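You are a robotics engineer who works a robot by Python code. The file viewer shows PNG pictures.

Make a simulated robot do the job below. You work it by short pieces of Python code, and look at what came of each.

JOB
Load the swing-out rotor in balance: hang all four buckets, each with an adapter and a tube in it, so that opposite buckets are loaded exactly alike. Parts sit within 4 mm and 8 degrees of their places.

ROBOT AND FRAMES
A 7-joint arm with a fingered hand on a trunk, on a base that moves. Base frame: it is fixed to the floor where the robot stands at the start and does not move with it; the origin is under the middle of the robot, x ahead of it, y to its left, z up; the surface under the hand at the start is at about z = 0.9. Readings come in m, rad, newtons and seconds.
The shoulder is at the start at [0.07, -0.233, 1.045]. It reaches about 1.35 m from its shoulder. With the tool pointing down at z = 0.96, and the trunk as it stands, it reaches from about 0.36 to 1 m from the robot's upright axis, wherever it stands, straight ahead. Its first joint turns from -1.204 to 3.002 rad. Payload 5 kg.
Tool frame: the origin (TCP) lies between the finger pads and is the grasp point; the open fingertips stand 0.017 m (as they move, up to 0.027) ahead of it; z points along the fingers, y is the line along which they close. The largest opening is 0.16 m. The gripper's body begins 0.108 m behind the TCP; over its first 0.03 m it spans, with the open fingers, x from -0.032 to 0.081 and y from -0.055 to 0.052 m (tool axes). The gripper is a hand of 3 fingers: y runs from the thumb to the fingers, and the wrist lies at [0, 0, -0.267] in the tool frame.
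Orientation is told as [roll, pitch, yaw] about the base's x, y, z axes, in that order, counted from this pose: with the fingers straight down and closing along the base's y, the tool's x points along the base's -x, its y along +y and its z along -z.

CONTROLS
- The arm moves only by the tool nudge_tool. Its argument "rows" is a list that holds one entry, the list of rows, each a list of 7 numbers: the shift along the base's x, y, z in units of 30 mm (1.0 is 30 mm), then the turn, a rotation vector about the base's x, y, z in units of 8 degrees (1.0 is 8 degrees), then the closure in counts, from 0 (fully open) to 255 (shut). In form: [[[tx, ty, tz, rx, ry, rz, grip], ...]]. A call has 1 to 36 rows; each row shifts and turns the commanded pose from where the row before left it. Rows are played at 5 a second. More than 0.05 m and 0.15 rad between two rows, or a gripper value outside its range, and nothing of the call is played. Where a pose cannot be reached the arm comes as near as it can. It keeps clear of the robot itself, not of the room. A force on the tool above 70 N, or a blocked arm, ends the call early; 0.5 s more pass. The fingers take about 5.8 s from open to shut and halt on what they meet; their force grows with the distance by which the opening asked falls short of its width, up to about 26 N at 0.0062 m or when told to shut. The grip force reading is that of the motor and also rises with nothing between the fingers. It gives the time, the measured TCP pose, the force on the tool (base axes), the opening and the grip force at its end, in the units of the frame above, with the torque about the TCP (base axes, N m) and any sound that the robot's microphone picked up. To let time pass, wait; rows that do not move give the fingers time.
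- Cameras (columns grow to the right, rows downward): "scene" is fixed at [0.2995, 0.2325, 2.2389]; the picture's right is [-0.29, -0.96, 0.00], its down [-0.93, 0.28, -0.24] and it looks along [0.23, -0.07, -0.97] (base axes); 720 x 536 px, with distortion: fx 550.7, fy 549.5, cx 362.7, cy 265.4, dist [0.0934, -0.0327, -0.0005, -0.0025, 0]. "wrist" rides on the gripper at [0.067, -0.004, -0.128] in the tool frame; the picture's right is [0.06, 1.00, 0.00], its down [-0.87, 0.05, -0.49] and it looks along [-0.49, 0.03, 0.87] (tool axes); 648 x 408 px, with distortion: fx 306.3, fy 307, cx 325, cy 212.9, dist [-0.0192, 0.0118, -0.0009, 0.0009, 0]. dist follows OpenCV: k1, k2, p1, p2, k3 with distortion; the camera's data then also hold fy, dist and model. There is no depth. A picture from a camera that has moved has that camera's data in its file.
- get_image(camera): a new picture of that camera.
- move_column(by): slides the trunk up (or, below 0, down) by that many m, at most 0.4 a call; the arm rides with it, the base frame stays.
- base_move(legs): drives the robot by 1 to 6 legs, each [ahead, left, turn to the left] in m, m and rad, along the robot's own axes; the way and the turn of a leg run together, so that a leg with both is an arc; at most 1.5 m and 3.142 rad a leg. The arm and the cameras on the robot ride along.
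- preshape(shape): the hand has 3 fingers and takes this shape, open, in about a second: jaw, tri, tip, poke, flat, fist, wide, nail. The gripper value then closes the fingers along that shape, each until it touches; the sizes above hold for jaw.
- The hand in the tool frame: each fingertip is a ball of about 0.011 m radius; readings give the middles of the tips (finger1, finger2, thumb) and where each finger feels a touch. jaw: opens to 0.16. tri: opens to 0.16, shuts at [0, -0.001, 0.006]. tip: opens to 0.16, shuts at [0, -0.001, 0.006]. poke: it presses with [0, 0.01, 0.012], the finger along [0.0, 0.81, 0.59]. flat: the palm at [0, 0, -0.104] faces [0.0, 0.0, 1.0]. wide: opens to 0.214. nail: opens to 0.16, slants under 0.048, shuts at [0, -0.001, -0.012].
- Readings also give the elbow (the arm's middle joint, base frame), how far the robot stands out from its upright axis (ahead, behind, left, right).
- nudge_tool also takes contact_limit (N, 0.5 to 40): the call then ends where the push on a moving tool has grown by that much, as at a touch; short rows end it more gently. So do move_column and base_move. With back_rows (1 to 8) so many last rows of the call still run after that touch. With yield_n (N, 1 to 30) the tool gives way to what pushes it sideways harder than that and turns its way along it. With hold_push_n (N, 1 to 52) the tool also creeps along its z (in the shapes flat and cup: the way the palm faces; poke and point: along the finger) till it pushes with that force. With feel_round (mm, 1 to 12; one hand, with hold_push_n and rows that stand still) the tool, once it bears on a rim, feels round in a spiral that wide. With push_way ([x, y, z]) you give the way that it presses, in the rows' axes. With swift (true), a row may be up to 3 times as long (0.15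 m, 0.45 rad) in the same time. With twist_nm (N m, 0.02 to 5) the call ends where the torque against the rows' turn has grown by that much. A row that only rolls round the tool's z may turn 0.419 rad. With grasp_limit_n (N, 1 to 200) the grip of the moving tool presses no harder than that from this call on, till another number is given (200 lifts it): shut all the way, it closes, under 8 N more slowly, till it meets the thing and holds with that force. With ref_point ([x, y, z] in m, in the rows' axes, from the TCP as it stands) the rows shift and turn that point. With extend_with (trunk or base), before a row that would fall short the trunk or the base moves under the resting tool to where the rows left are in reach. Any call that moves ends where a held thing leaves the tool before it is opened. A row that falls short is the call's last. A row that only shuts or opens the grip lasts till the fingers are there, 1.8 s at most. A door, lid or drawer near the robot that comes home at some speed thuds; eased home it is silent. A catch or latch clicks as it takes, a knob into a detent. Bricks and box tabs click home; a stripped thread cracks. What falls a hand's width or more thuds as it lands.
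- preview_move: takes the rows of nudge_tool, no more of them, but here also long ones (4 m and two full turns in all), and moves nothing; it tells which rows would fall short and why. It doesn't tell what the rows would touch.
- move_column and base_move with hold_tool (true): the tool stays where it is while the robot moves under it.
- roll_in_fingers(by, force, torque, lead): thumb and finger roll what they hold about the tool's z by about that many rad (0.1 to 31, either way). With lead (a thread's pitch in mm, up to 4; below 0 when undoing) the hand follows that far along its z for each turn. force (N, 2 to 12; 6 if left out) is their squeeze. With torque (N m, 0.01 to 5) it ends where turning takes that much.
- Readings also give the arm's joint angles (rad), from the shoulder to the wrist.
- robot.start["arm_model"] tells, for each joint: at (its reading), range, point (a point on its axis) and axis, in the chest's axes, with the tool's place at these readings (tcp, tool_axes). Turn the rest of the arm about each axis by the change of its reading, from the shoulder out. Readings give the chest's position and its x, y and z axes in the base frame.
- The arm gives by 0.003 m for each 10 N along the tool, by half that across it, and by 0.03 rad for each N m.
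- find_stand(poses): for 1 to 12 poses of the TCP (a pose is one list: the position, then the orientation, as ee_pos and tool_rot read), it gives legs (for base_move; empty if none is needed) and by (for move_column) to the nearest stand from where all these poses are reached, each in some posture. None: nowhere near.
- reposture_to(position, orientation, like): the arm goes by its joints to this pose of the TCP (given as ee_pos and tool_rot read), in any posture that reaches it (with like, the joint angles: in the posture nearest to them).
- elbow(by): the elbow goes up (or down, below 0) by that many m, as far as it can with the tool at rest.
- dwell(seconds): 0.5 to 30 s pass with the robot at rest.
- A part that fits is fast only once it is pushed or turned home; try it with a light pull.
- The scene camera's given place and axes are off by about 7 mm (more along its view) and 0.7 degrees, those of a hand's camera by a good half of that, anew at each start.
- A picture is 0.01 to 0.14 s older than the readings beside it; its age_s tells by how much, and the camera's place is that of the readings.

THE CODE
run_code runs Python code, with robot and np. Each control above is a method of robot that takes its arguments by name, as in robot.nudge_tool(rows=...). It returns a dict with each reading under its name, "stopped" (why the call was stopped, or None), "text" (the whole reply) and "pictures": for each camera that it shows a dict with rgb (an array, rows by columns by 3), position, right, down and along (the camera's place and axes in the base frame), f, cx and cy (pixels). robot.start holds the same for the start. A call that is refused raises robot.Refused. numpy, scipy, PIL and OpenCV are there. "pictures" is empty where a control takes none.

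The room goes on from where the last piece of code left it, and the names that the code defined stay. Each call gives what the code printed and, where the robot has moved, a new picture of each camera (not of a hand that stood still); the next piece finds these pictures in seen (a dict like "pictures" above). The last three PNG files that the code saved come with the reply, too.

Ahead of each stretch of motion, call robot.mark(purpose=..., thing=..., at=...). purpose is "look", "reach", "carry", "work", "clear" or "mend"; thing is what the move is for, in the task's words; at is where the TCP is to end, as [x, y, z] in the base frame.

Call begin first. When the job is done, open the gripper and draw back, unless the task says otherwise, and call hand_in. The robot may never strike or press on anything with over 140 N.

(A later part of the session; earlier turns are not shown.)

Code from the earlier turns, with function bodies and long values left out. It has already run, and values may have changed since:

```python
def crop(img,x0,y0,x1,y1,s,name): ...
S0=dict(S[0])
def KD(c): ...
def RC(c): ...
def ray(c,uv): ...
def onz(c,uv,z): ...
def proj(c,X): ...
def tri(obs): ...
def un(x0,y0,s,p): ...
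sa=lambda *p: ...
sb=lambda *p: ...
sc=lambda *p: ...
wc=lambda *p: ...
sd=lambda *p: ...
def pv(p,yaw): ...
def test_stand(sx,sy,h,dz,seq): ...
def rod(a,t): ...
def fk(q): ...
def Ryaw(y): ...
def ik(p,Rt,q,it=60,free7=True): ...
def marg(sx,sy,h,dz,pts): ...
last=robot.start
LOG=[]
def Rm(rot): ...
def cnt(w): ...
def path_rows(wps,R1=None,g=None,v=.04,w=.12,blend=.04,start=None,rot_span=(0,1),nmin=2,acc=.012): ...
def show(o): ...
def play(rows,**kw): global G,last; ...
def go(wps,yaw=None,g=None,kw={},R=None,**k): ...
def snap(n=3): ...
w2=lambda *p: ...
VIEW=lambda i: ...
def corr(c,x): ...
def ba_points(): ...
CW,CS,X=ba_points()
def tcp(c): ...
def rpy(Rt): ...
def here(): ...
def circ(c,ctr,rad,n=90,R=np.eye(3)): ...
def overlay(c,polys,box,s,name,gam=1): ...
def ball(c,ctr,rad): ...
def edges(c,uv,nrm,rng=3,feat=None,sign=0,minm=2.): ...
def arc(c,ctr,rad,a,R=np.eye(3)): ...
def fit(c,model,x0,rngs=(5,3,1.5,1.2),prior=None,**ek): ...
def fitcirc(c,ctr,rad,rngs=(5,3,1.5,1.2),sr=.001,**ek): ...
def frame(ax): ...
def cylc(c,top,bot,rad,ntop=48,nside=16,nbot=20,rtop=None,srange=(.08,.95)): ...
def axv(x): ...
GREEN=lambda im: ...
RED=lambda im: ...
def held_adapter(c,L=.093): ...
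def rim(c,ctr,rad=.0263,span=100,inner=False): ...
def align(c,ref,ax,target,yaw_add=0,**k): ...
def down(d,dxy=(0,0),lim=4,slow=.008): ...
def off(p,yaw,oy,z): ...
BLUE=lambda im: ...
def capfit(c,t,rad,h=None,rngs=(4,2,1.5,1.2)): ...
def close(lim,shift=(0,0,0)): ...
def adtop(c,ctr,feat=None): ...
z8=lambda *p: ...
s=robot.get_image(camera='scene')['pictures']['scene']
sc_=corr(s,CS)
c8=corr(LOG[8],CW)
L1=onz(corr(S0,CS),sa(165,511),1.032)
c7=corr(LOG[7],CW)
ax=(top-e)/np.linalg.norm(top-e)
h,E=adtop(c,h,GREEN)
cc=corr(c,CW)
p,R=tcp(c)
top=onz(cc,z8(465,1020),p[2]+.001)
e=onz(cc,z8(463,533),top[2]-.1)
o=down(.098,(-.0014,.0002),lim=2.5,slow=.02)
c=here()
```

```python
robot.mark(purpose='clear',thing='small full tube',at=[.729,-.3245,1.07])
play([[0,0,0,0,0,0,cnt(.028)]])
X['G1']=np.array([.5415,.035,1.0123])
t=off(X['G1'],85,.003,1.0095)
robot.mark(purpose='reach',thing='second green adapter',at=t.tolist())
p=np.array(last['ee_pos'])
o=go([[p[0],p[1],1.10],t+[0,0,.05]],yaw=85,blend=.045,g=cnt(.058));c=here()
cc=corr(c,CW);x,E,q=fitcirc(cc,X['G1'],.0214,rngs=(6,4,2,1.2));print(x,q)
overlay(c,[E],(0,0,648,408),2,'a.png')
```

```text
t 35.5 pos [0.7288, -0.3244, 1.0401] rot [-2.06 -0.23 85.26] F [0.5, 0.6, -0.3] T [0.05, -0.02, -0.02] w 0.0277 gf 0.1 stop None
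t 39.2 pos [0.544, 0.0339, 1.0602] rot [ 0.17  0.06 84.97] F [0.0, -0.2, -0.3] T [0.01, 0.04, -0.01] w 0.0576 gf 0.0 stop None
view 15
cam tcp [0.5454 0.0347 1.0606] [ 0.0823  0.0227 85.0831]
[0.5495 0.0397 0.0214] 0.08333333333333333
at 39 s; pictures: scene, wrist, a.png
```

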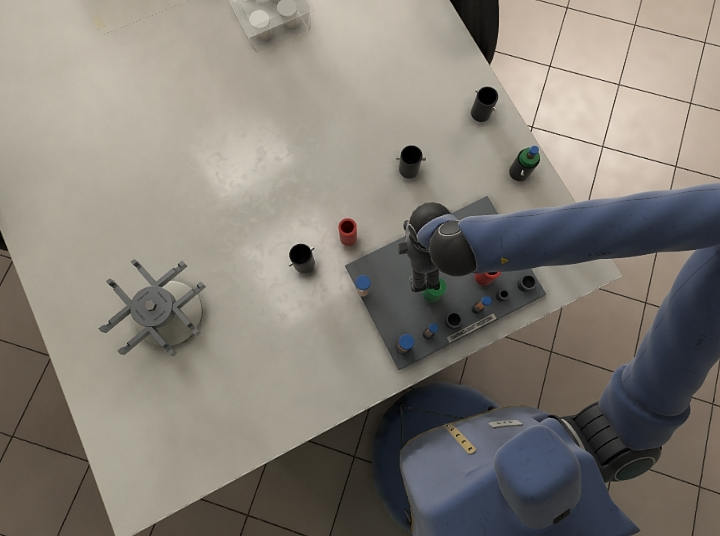

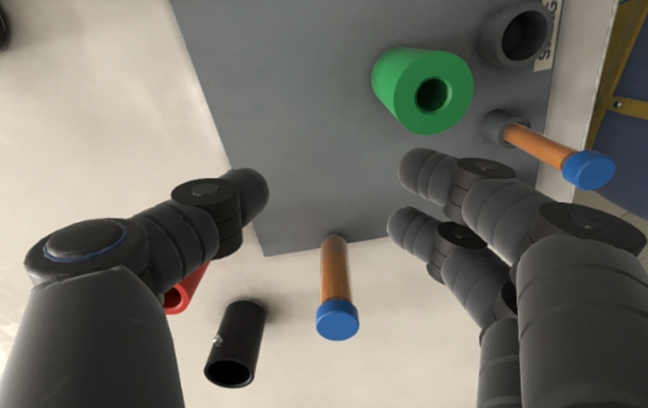

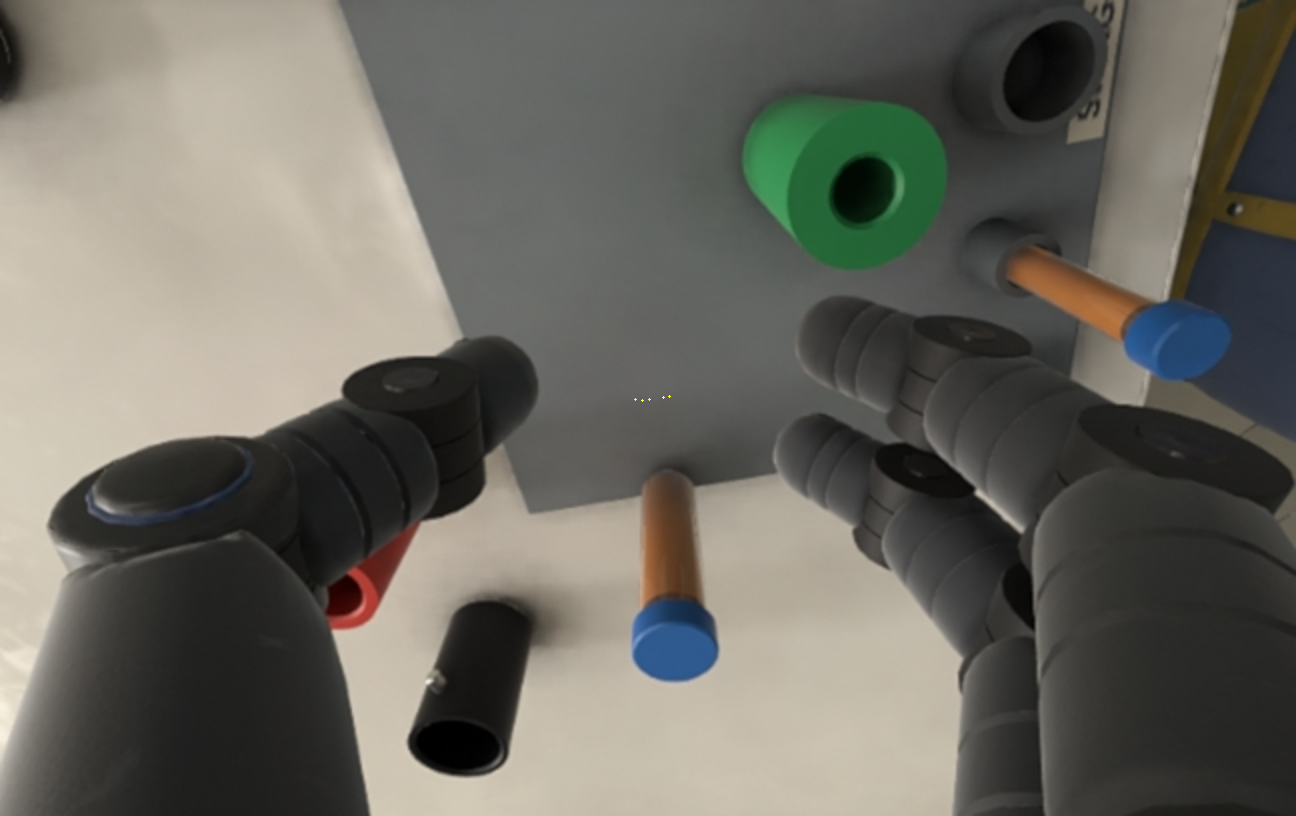

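```python
c=here();cc=corr(c,CW)
g=onz(cc,w2(867,188),1.0123);x,E,q=fitcirc(cc,g,.0214,rngs=(6,4,2,1.2));print('G1',x,q)
x_,_,q=fitcirc(corr(LOG[15],CW),g,.0214,rngs=(6,4,2,1.2));print('G1 before',x_,q)
X['G1']=np.array([x[0],x[1],1.0123])
x1,E1,q=capfit(c,onz(cc,w2(675,650),1.032),.0163);print('L1',x1,q)
x2,E2,q=capfit(c,onz(cc,w2(1190,345),1.033),.0101);print('s1',x2,q)
x3,E3,q=fitcirc(cc,X['B4'],.0263,rngs=(4,2,1.2),sign=1);print('B4',x3,q)
overlay(c,[E,E1,E2,E3],(0,0,648,408),2,'a.png')
```

```text
view 16
cam tcp [0.5454 0.0347 1.0606] [ 0.0823  0.0227 85.0831]
G1 [ 0.4879 -0.0014  0.0216] 0.9833333333333333
G1 before [ 0.4879 -0.0014  0.0216] 0.9833333333333333
L1 [0.5418 0.1579 0.0161 0.0115] 1.0
s1 [0.3989 0.0383 0.0099 0.0116] 0.9852941176470589
B4 [0.655  0.2732 0.0264] 0.65
at 39 s; pictures: a.png
```

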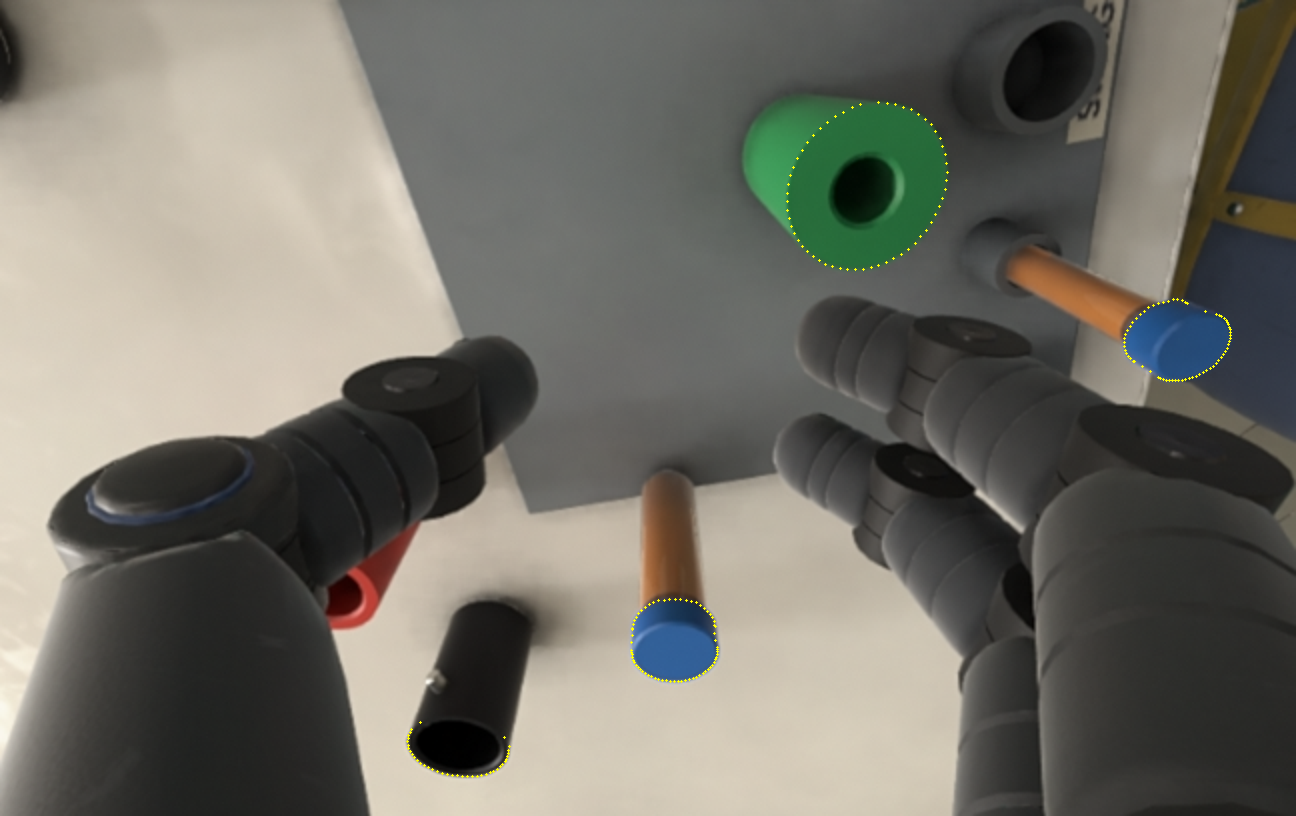

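```python
X['L1']=np.array([.5412,.157,1.032]);X['s1']=np.array([.3983,.0375,1.033]);X['B4']=np.array([.655,.272,.9944])
t=off(X['G1'],105,.003,1.0095)
robot.mark(purpose='reach',thing='second green adapter',at=t.tolist())
o=go([t+[0,0,.048],t+[0,0,.03]],yaw=105,start=tcp(c),blend=.03);c=here()
cc=corr(c,CW);x,E,q=fitcirc(cc,X['G1'],.0214,rngs=(6,4,2,1.2));print(x,q)
assert q>.7
t=off([x[0],x[1],0],105,.003,1.0095)
o=go([t],yaw=105,start=tcp(c),v=.015,acc=.007);c=here()
top,ax,E=held_adapter(c)
overlay(c,[E],(200,70,460,280),4,'a.png')
```

```text
t 40.9 pos [0.4896, -0.0019, 1.0384] rot [ -0.06   0.   104.74] F [-0.1, 0.5, -0.3] T [0.02, 0.01, 0.01] w 0.0576 gf 0.0 stop None
view 17
cam tcp [ 0.4904 -0.0013  1.0393] [ -0.1119   0.1131 104.7643]
[ 0.4872 -0.0018  0.0215] 0.9833333333333333
t 42.1 pos [0.4902, -0.002, 1.0107] rot [ -0.06   0.   104.68] F [0.0, -0.4, 0.6] T [0.02, -0.03, 0.02] w 0.0576 gf 0.0 stop None
view 18
cam tcp [ 0.4911 -0.0027  1.0107] [ -0.1967   0.0097 104.6842]
top [ 0.4877 -0.0026  1.0126] tilt [-0.1057 -0.0313] bot [ 0.4879 -0.0025  0.9196] in tool [-0.001   0.0032 -0.0019] 0.87
at 42 s; pictures: scene, wrist, a.png
```

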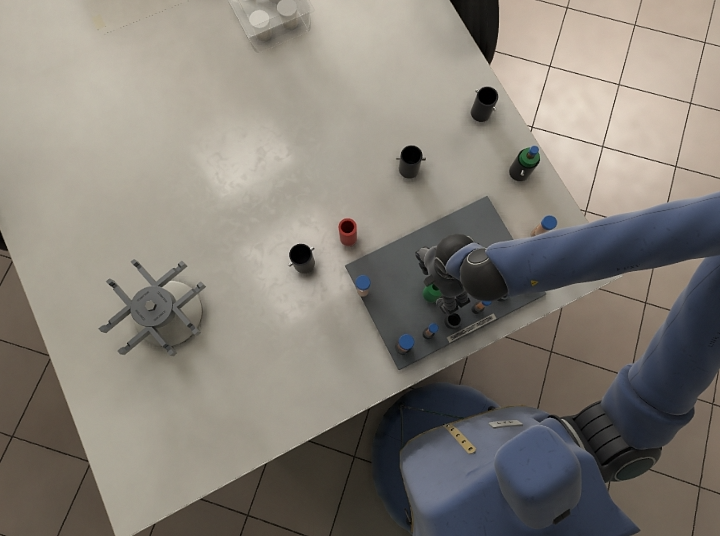

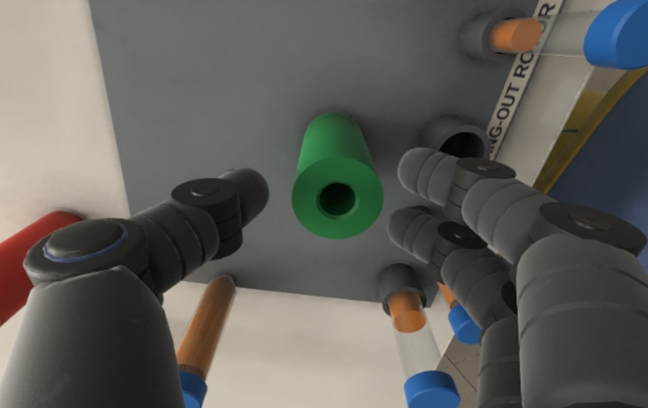

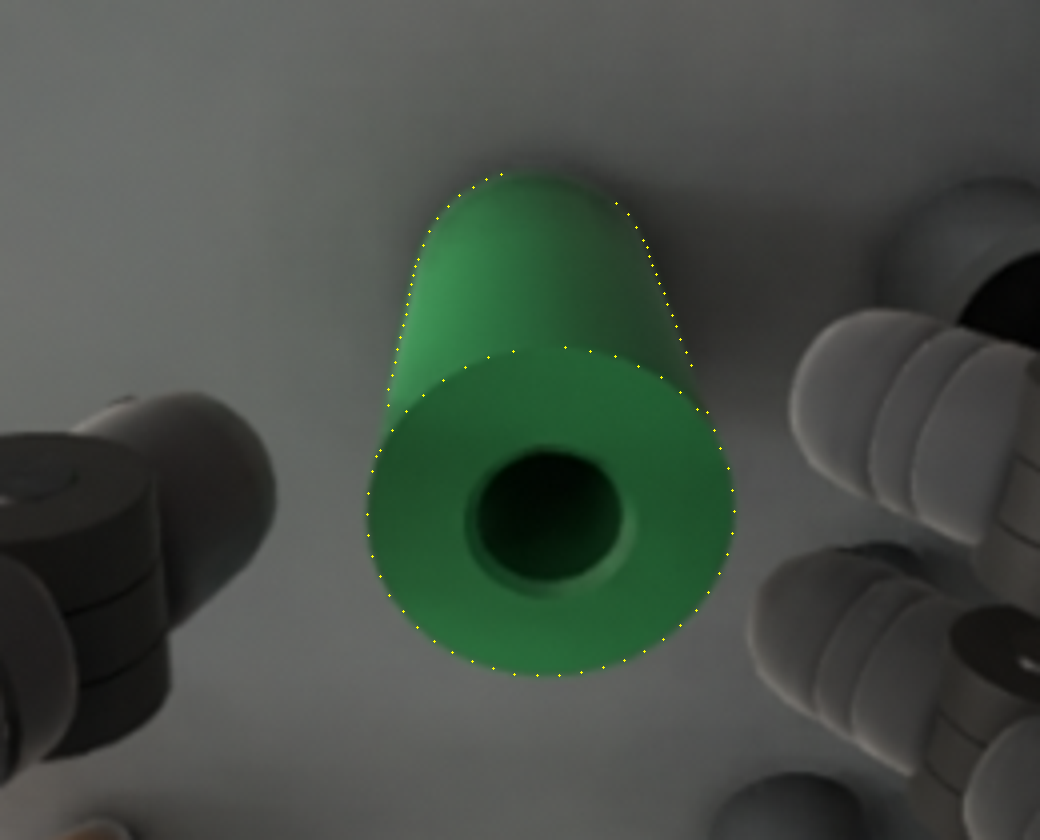

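```python
o=close(12)
assert .03<o['grip_width']<.037 and o['gripper_force']>6
t=off(X['B1'],90,.0033,1.006)
robot.mark(purpose='carry',thing='second green adapter',at=t.tolist())
p=np.array(last['ee_pos'])
o=go([[p[0],p[1],1.115],[t[0],t[1],1.102]],yaw=90,blend=.085);c=here()
top,ax,E=held_adapter(c);b,E2=rim(c,X['B1'])
overlay(c,[E,E2],(270,70,400,250),5,'a.png',gam=.6)
```

```text
t 44.6 pos [0.4902, -0.002, 1.0105] rot [ -0.06   0.   104.68] F [-0.4, 0.6, -0.4] T [0.01, 0.01, -0.03] w 0.0353 gf 8.3 stop None
[[0.0144, 0.0265, 0.0061], [-0.015, 0.0296, 0.0056], [0.0012, -0.0283, 0.0036]] [[0.0106, 0.0204, 0.0062], [-0.0126, 0.0209, 0.0063], [0.001, -0.0199, 0.0057]] [-0.07, 0.1, 0.14]
t 48.0 pos [0.8219, -0.0571, 1.0998] rot [ 0.11 -0.52 90.36] F [0.4, -0.2, -0.8] T [0.04, -0.04, 0.01] w 0.0334 gf 12.2 stop None
view 19
cam tcp [ 0.8215 -0.0569  1.0987] [ 0.0875 -0.2741 90.282 ]
top [ 0.819  -0.0561  1.1006] tilt [ 0.9083 -0.3434] bot [ 0.8175 -0.0555  1.0076] in tool [-0.0009  0.0025 -0.0019] 0.8
rim [ 0.821  -0.0554  0.0263] 0.96
at 48 s; pictures: scene, wrist, a.png
```

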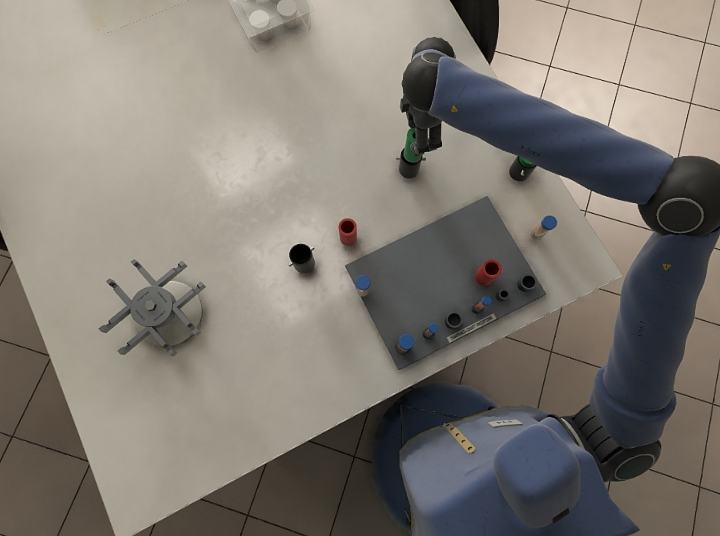

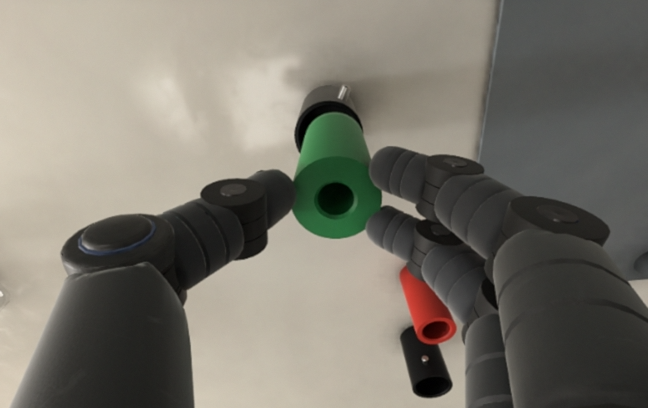

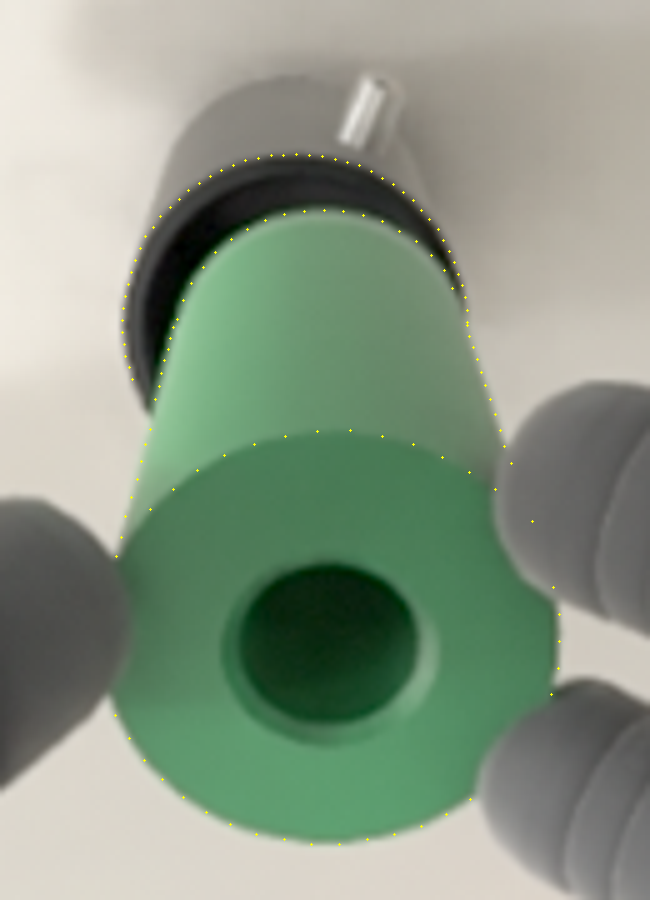

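```python
def seat_adapter(c,top,ax,b):
    o=align(c,top,ax,b+[0,0,.093+.004],v=.012,acc=.006);c=here()
    top,ax,E=held_adapter(c);b,E2=rim(c,b);d=(b-(top-.093*ax))[:2]
    overlay(c,[E,E2],(270,70,400,250),4,'a.png',gam=.6)
    assert np.linalg.norm(d)<.0028,d
    o=down(top[2]-1.009+.004,d*.85);c=here();top,ax,E=held_adapter(c)
    overlay(c,[],(240,70,430,260),4,'b.png',gam=.6)
    return b,top
b,top=seat_adapter(c,top,ax,b)
```

```text
t 49.0 pos [0.8241, -0.0558, 1.0923] rot [-0.69  0.4  90.36] F [-0.2, 0.0, -1.4] T [-0.01, 0.0, 0.02] w 0.0334 gf 12.1 stop None
view 20
cam tcp [ 0.8235 -0.054   1.0924] [-0.6893  0.3297 90.4388]
top [ 0.821  -0.0531  1.0942] tilt [0.2535 0.2561] bot [ 0.8206 -0.0535  1.0013] in tool [-0.0009  0.0025 -0.0019] 0.79
rim [ 0.821  -0.0526  0.0265] 1.0
t 53.6 pos [0.824, -0.0547, 1.007] rot [-0.63  0.23 90.3 ] F [-0.2, 0.3, 0.6] T [-0.02, 0.03, -0.03] w 0.0331 gf 12.6 stop stopped in row 21: the force on the tool changed by as much as was asked; the commanded pose now lies on the row's line, as far along as the tool got
view 21
cam tcp [ 0.8245 -0.0529  1.0074] [-0.7007  0.1556 90.3608]
top [ 0.822  -0.0521  1.0094] tilt [-0.1526 -0.1101] bot [ 0.8223 -0.0519  0.9164] in tool [-0.0008  0.0025 -0.0021] 0.54
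at 54 s; pictures: scene, wrist, a.png, b.png
```

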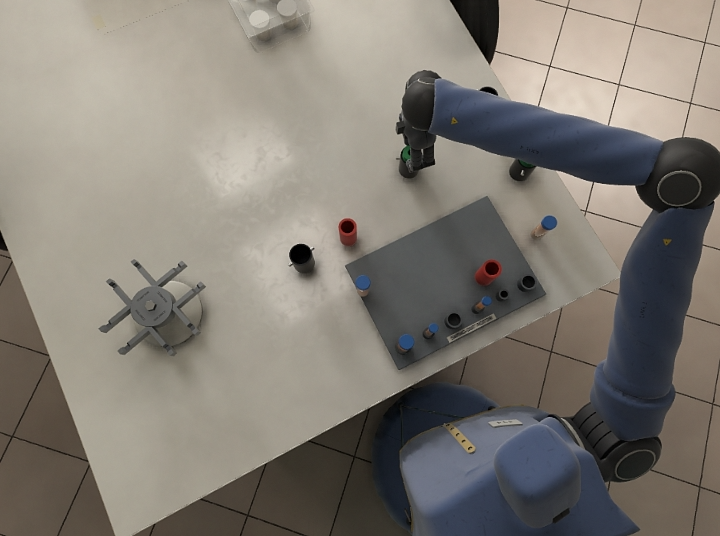

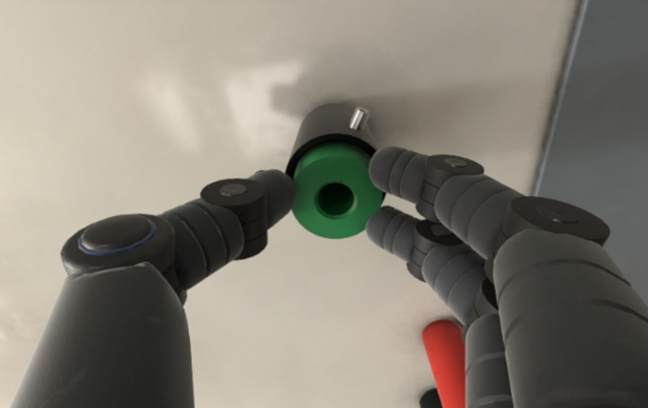

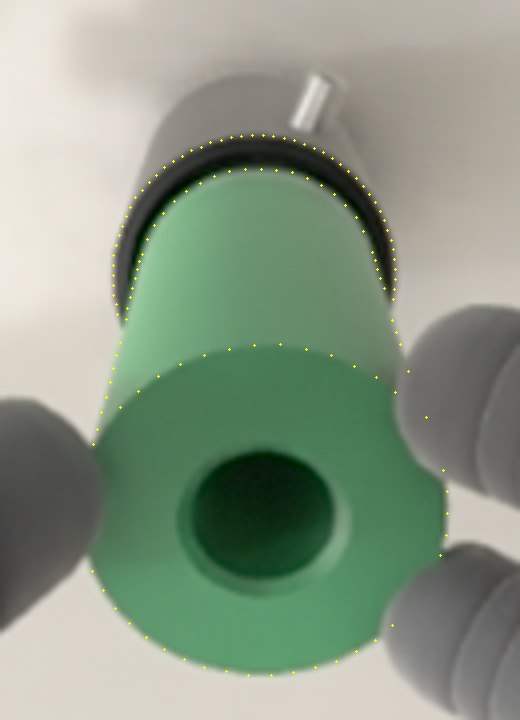

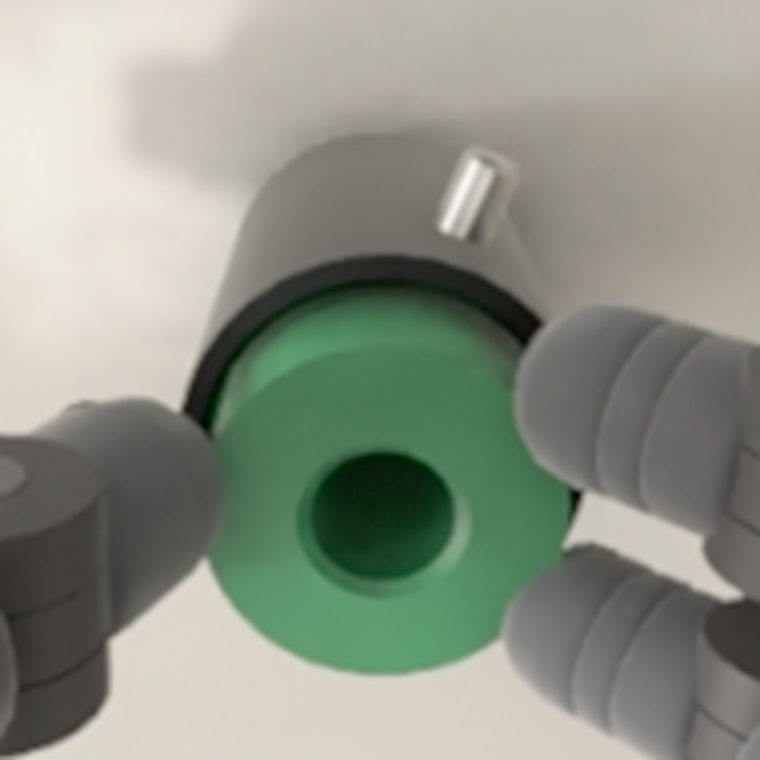

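```python
X['B1']=np.array([.8213,-.0535,.9944])
robot.mark(purpose='clear',thing='second green adapter',at=[.824,-.0547,1.04])
play([[0,0,0,0,0,0,cnt(.048)]])
t=off(X['s1'],95,.0036,1.032)
robot.mark(purpose='reach',thing='second small full tube',at=t.tolist())
p=np.array(last['ee_pos'])
o=go([[p[0],p[1],1.08],t+[0,0,.036]],yaw=95,blend=.055,g=lambda u:cnt(.048) if u<.2 else cnt(.032));c=here()
x,E,q=capfit(c,X['s1'],.0101,rngs=(8,5,2,1.2));print(x,q)
overlay(c,[E],(220,70,450,280),4,'a.png')
```

```text
t 54.8 pos [0.8244, -0.0545, 1.0066] rot [-0.63  0.23 90.3 ] F [-0.3, -0.7, -0.2] T [0.01, 0.01, 0.03] w 0.0474 gf 0.0 stop None
t 58.5 pos [0.4028, 0.0378, 1.0687] rot [-0.4  -0.23 94.82] F [-0.2, 0.2, -1.1] T [0.01, 0.03, 0.02] w 0.0319 gf 0.1 stop None
view 22
cam tcp [0.4025 0.0391 1.0691] [-0.4329 -0.103  94.9221]
[0.3975 0.0387 0.01   0.0113] 0.9264705882352942
at 58 s; pictures: scene, wrist, a.png
```

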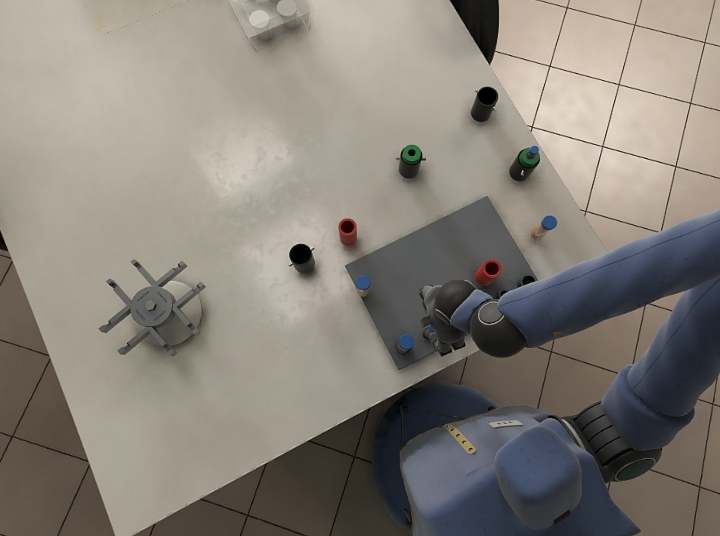

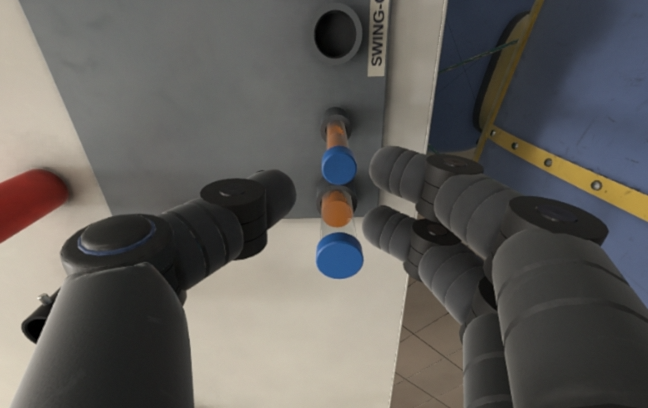

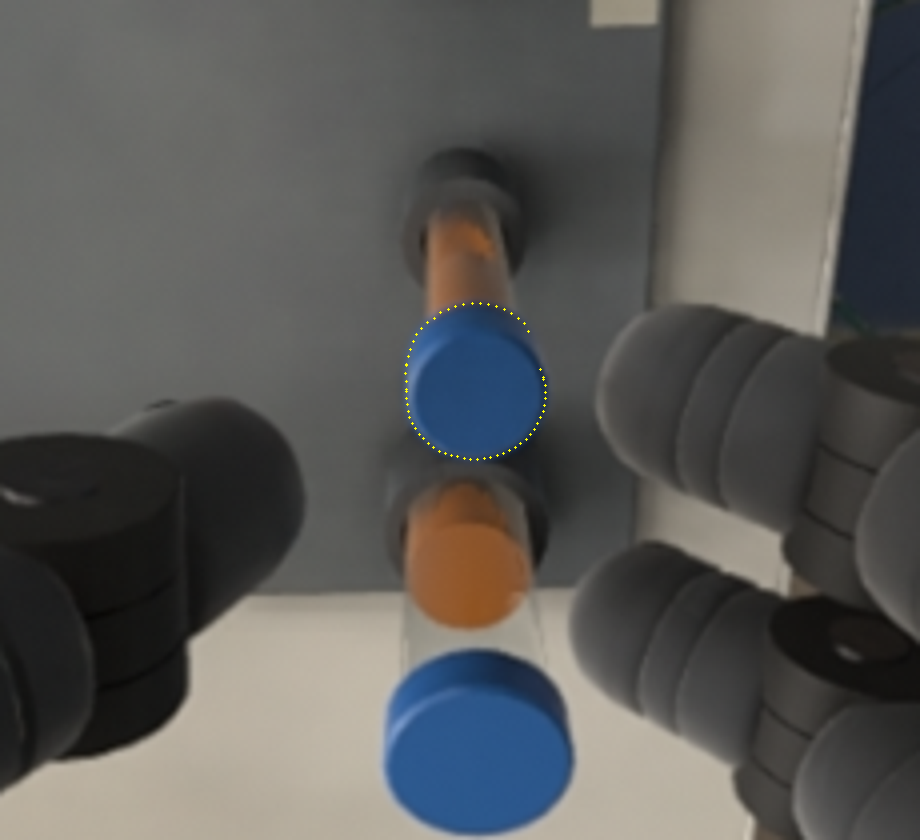

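```python
t=off([x[0],x[1],0],95,.0034,1.032)
o=go([t],yaw=95,start=tcp(c),v=.015,acc=.007);c=here()
p,R=tcp(c);x,E,q=capfit(c,[x[0],x[1],1.033],.0101,rngs=(6,4,2,1.2));it=R.T@([x[0],x[1],1.033]-p);print(x,q,it)
d=it-[-.0004,.0034,-.0008];assert q>.7 and np.abs(d).max()<.004
o=close(8,R@(d*[1,1,.6]))
assert .006<o['grip_width']<.013 and o['gripper_force']>4
t=off(X['B1'],90,.0034,1.04)
robot.mark(purpose='carry',thing='second small full tube',at=t.tolist())
p=np.array(last['ee_pos'])
o=go([[p[0],p[1],1.15],[t[0],t[1],1.141]],yaw=90,blend=.07);c=here()
print(o['fingertips'],o.get('touch'))
overlay(c,[],(280,70,400,230),8,'a.png',gam=.8)
```

```text
t 59.7 pos [0.4003, 0.0365, 1.0319] rot [ 0.57  0.17 95.05] F [-0.5, -0.6, -0.5] T [0.0, 0.02, 0.01] w 0.0319 gf 0.1 stop None
view 23
cam tcp [0.399  0.0384 1.0314] [ 0.5584  0.1678 94.9537]
[0.3965 0.0393 0.0097 0.0122] 0.9411764705882353 [-0.0011  0.0025 -0.0016]
t 61.3 pos [0.4012, 0.0376, 1.0313] rot [ 0.57  0.11 94.94] F [0.2, -0.2, 1.1] T [0.02, 0.04, -0.03] w 0.0082 gf 5.6 stop None
[[0.015, 0.0107, 0.0059], [-0.0147, 0.0174, 0.0056], [0.0002, -0.0156, 0.0052]] [[0.0071, 0.007, 0.0073], [-0.0099, 0.0127, 0.007], [-0.0011, -0.0059, 0.0074]] [0.3, 0.12, 0.6]
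t 65.4 pos [0.824, -0.0554, 1.1429] rot [-0.34 -0.23 89.95] F [-0.6, -0.4, -0.8] T [-0.04, 0.0, 0.04] w 0.0077 gf 8.5 stop None
view 24
cam tcp [ 0.8252 -0.0564  1.1414] [-0.4933 -0.203  90.0128]
[[0.0144, 0.0104, 0.0058], [-0.0152, 0.0168, 0.0061], [0.0, -0.0145, 0.0047]] [[0.0065, 0.0064, 0.0071], [-0.0094, 0.0119, 0.0072], [-0.0014, -0.0065, 0.0074]]
at 65 s; pictures: scene, wrist, a.png
```

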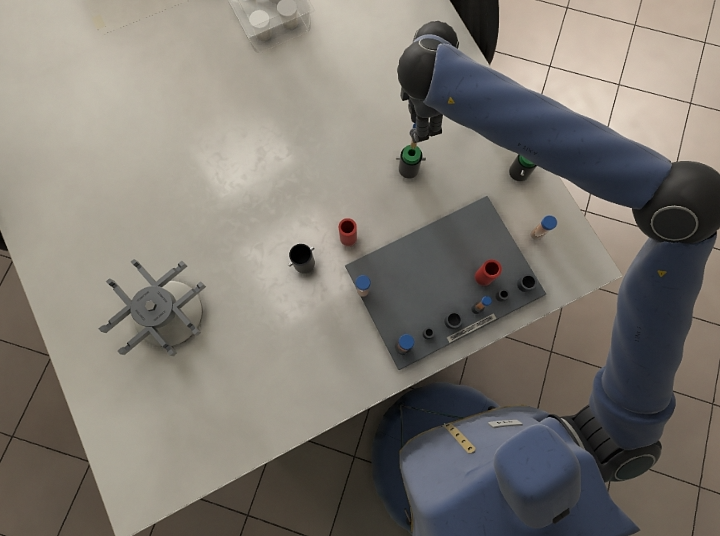

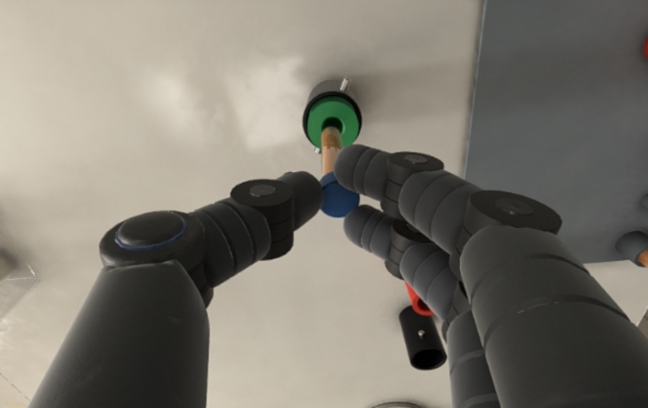

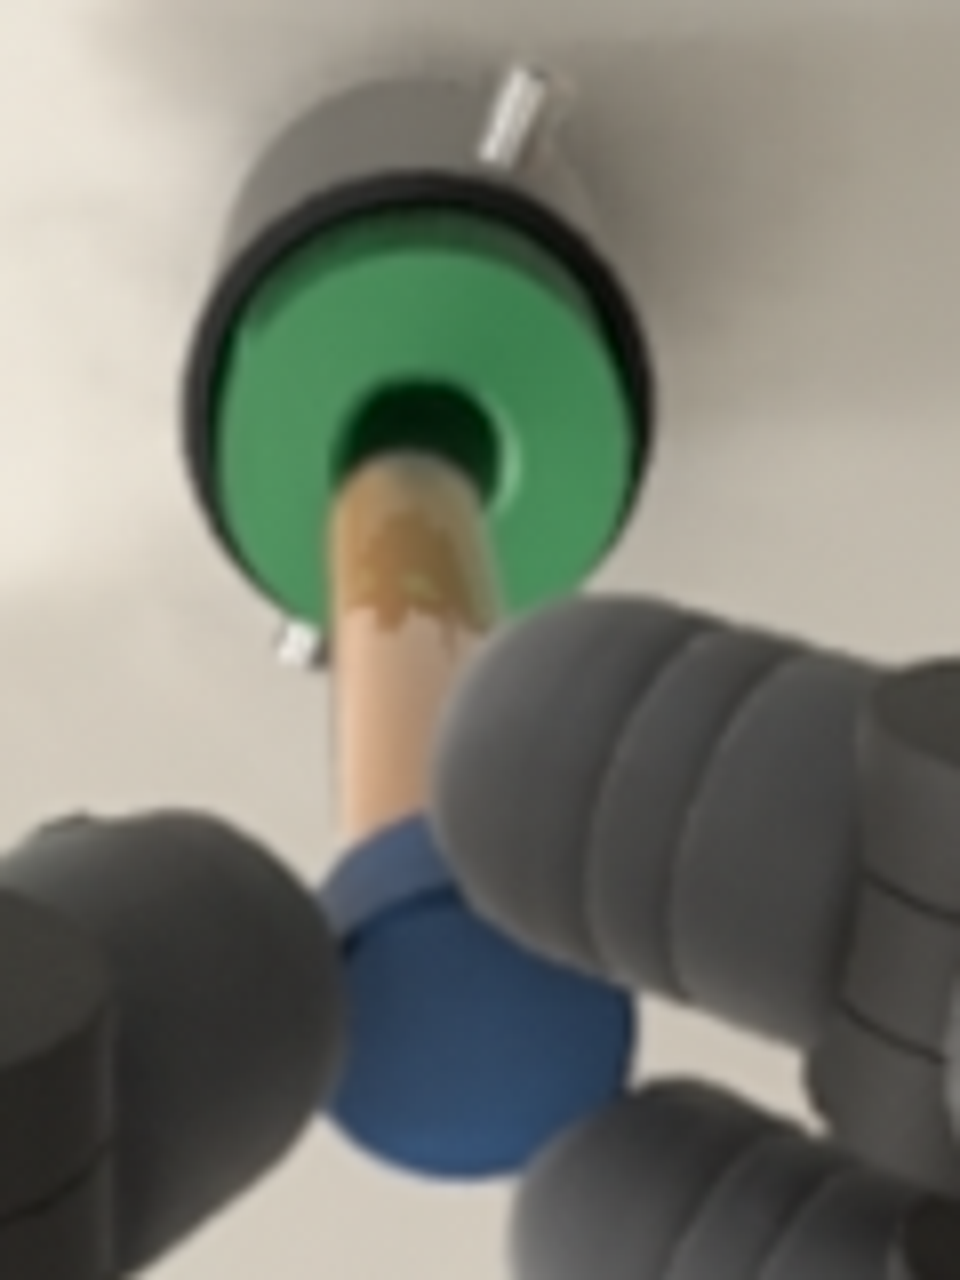

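```python
def seat_tube(c,pt,pe,h,feat,ztop=.001,zend=1.04):
    def meas(c,h):
        cc=corr(c,CW);p,R=tcp(c);h,E=adtop(c,h,feat);top=onz(cc,pt,p[2]+ztop);e=onz(cc,pe,top[2]-.1);print(top,e);return h,E,top,e
    h,E,top,e=meas(c,h)
    o=align(c,top,(top-e)/np.linalg.norm(top-e),h+[0,0,.116],v=.012,acc=.006);c=here()
    h,E,top,e=meas(c,h);d=(h-e)[:2];overlay(c,[E],(280,70,400,230),4,'a.png',gam=.8)
    assert np.linalg.norm(d)<.003,d
    o=down(top[2]-zend+.005,d*.9,lim=2.5,slow=.01);c=here();print(o['fingertips'],o.get('touch'))
    overlay(c,[],(240,70,430,260),4,'b.png',gam=.7);return h
h=seat_tube(c,z8(469,1030),z8(408,527),X['B1'],GREEN,.0015)
```

```text
adapter [ 0.8223 -0.0549  0.0217] 0.67
[ 0.8215 -0.0565  1.1429] [ 0.8244 -0.0575  1.0429]
t 66.4 pos [0.8248, -0.0529, 1.1233] rot [ 1.26 -0.69 90.07] F [-0.3, -0.1, -0.2] T [0.03, 0.0, 0.03] w 0.0077 gf 7.9 stop None
view 25
cam tcp [ 0.824  -0.0526  1.1234] [ 1.3569 -0.7004 89.9749]
adapter [ 0.8215 -0.055   0.021 ] 0.42
[ 0.8203 -0.0526  1.1249] [ 0.82   -0.0528  1.0249]
t 70.8 pos [0.8267, -0.0536, 1.0413] rot [ 1.26 -0.69 90.07] F [0.3, -0.8, 0.5] T [-0.03, 0.02, 0.01] w 0.0076 gf 7.5 stop stopped in row 20: the force on the tool changed by as much as was asked; the commanded pose now lies on the row's line, as far along as the tool got
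view 26
cam tcp [ 0.8262 -0.0536  1.0417] [ 1.362  -0.7219 89.9614]
[[0.0147, 0.011, 0.0063], [-0.0152, 0.0168, 0.0061], [0.0, -0.0145, 0.0047]] [[0.0075, 0.0069, 0.0068], [-0.009, 0.0119, 0.0074], [-0.0013, -0.0063, 0.0064]]
at 71 s; pictures: scene, wrist, a.png, b.png
```

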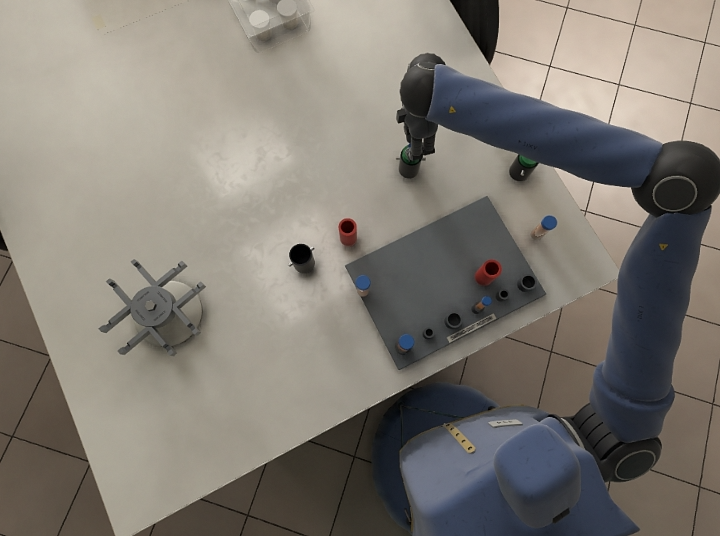

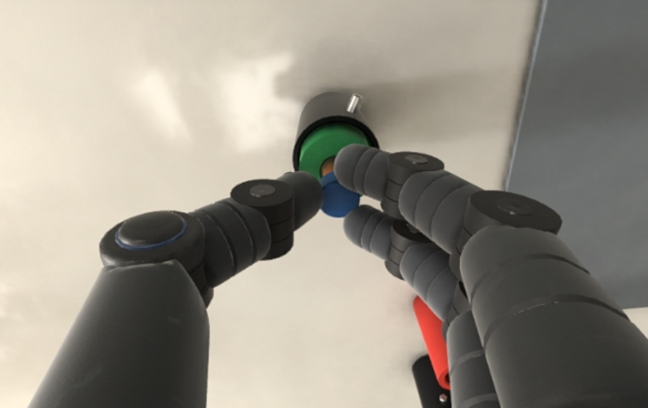

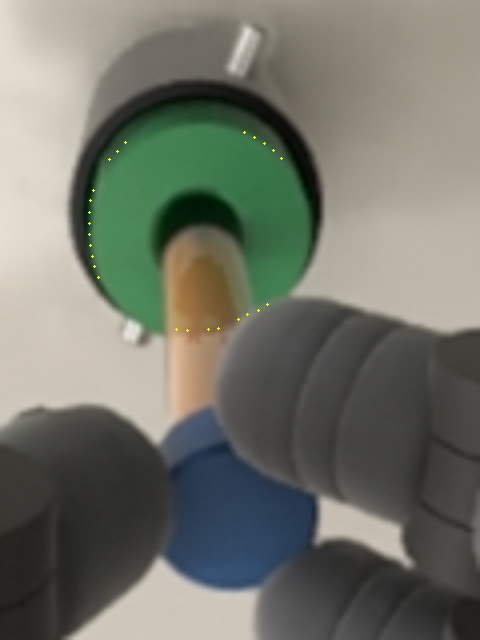

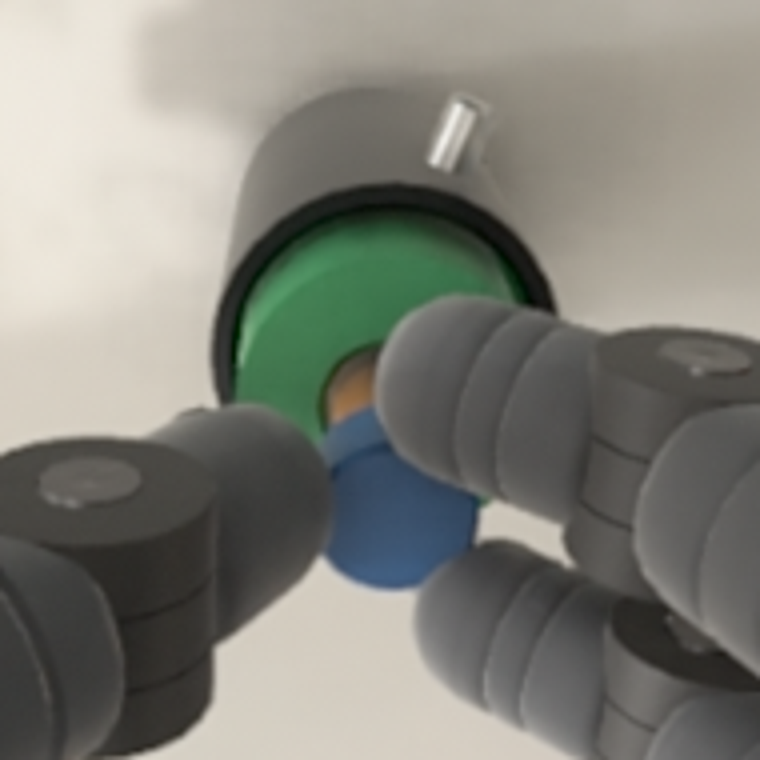

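```python
def adtop(c,ctr,feat=None):
    b,E=rim(c,np.array([ctr[0],ctr[1],.9944]));b,E=rim(c,b);return np.array([b[0],b[1],1.009]),E
X['B1']=np.array([.822,-.0538,.9944])
robot.mark(purpose='clear',thing='second small full tube',at=[.8265,-.0536,1.07])
play([[0,0,0,0,0,0,cnt(.028)]])
X['R1']=np.array([.6848,.148,1.005])
t=off(X['R1'],90,.0028,1.0025)
robot.mark(purpose='reach',thing='red adapter',at=t.tolist())
p=np.array(last['ee_pos'])
o=go([[p[0],p[1],1.095],t+[0,0,.065],t+[0,0,.035]],yaw=90,blend=.045,g=cnt(.058));c=here()
cc=corr(c,CW);x,E,q=fitcirc(cc,X['R1'],.0214,rngs=(8,5,2,1.2));print(x,q)
overlay(c,[E],(0,0,648,408),2,'a.png')
```

```text
t 72.1 pos [0.8267, -0.0535, 1.0413] rot [ 1.32 -0.8  90.01] F [0.0, -0.7, 0.2] T [0.03, -0.01, -0.02] w 0.0268 gf 0.0 stop None
t 74.6 pos [0.687, 0.1475, 1.0375] rot [ 0.23  0.11 90.07] F [0.2, -0.7, -0.7] T [0.01, -0.03, 0.01] w 0.056 gf 0.0 stop None
view 27
cam tcp [0.6866 0.1478 1.0363] [ 0.315   0.2432 90.0558]
[0.6862 0.1503 0.0212] 0.9833333333333333
at 75 s; pictures: scene, wrist, a.png
```

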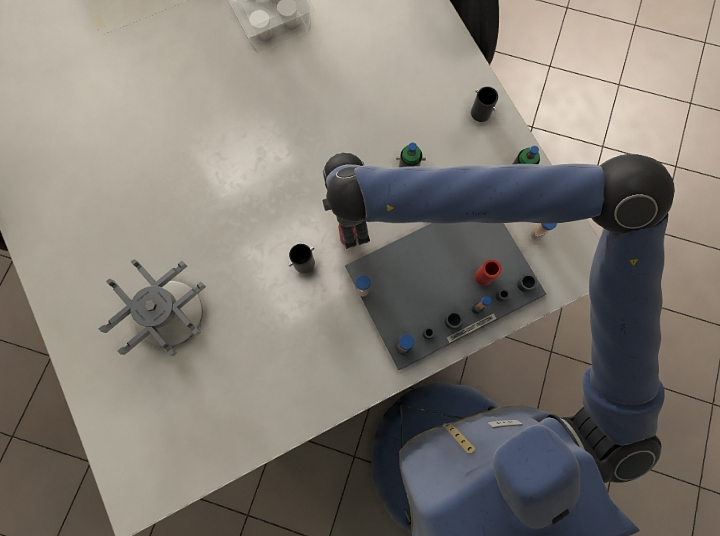

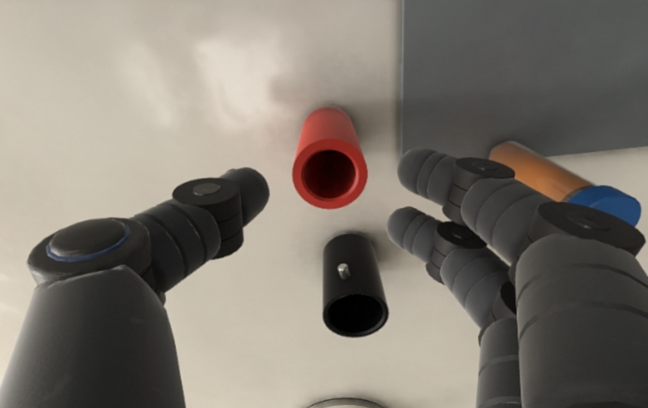

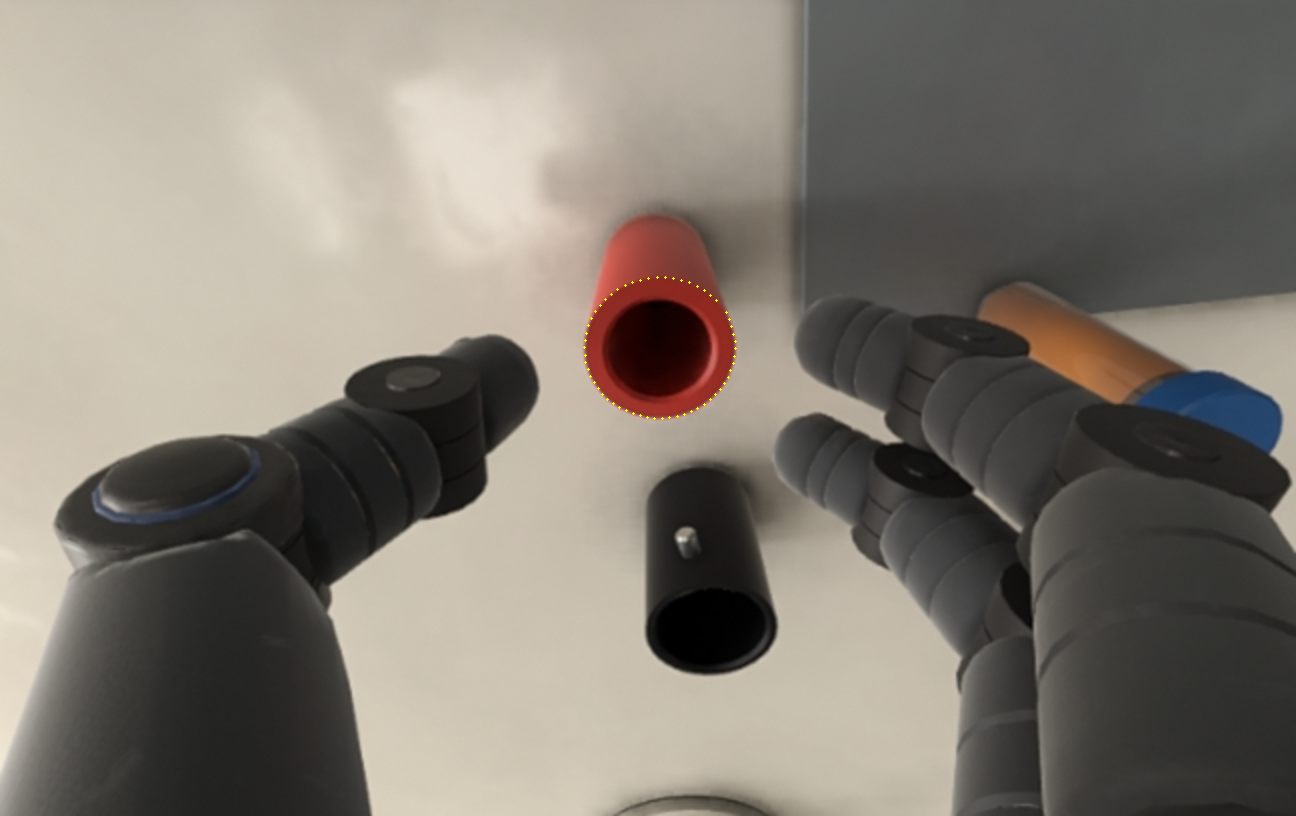

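```python
x3,E3,q=fitcirc(cc,X['B4'],.0263,rngs=(4,2,1.2),sign=1);print('B4',x3,q);X['B4']=np.array([x3[0],x3[1],.9944])
t=off([x[0],x[1],0],90,.0028,1.002)
o=go([t],yaw=90,start=tcp(c),v=.015,acc=.007);c=here()
top,ax,E=held_adapter(c);p,R=tcp(c);d=R.T@(top-p)-[-.0008,.0028,-.0025];assert np.abs(d).max()<.004
o=close(12,R@d)
assert .03<o['grip_width']<.037 and o['gripper_force']>5
t=off(X['B4'],90,.003,1.006)
robot.mark(purpose='carry',thing='red adapter',at=t.tolist())
p=np.array(last['ee_pos'])
o=go([[p[0],p[1],1.115],[t[0],t[1],1.102]],yaw=90,blend=.06);c=here()
top,ax,E=held_adapter(c);b,E2=rim(c,X['B4'])
overlay(c,[E,E2],(270,70,400,250),5,'a.png',gam=.6)
```

```text
B4 [0.657  0.2717 0.0261] 0.85
t 75.9 pos [0.69, 0.1498, 1.003] rot [-0.11 -0.23 90.13] F [-0.7, 0.1, -0.9] T [-0.01, 0.01, -0.03] w 0.056 gf 0.0 stop None
view 28
cam tcp [0.6895 0.1506 1.0038] [-0.2661 -0.1419 90.1553]
top [0.6863 0.152  1.0048] tilt [-0.0582 -0.0303] bot [0.6864 0.1521 0.9118] in tool [-0.0014  0.0032 -0.001 ] 0.87
t 77.6 pos [0.6903, 0.15, 1.0002] rot [-0.11 -0.23 90.13] F [-0.6, -0.6, -0.5] T [0.03, 0.03, 0.0] w 0.0327 gf 8.5 stop None
[[0.0149, 0.0284, 0.0066], [-0.0152, 0.0302, 0.0073], [-0.0001, -0.027, 0.0049]] [[0.0094, 0.0221, 0.0068], [-0.013, 0.0224, 0.007], [-0.0024, -0.0193, 0.005]] [-0.03, 0.03, 0.13]
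t 80.5 pos [0.6588, 0.2716, 1.1026] rot [ 0.    0.23 90.01] F [-0.1, -0.3, -1.0] T [0.0, 0.0, 0.0] w 0.0327 gf 11.9 stop None
view 29
cam tcp [0.6584 0.2704 1.1033] [ 0.1491  0.0875 90.1443]
top [0.6552 0.2718 1.1067] tilt [-0.4513  0.9285] bot [0.656  0.2703 1.0137] in tool [-0.0014  0.0032 -0.0034] 0.81
rim [0.6559 0.2759 0.0265] 0.98
at 81 s; pictures: scene, wrist, a.png
```

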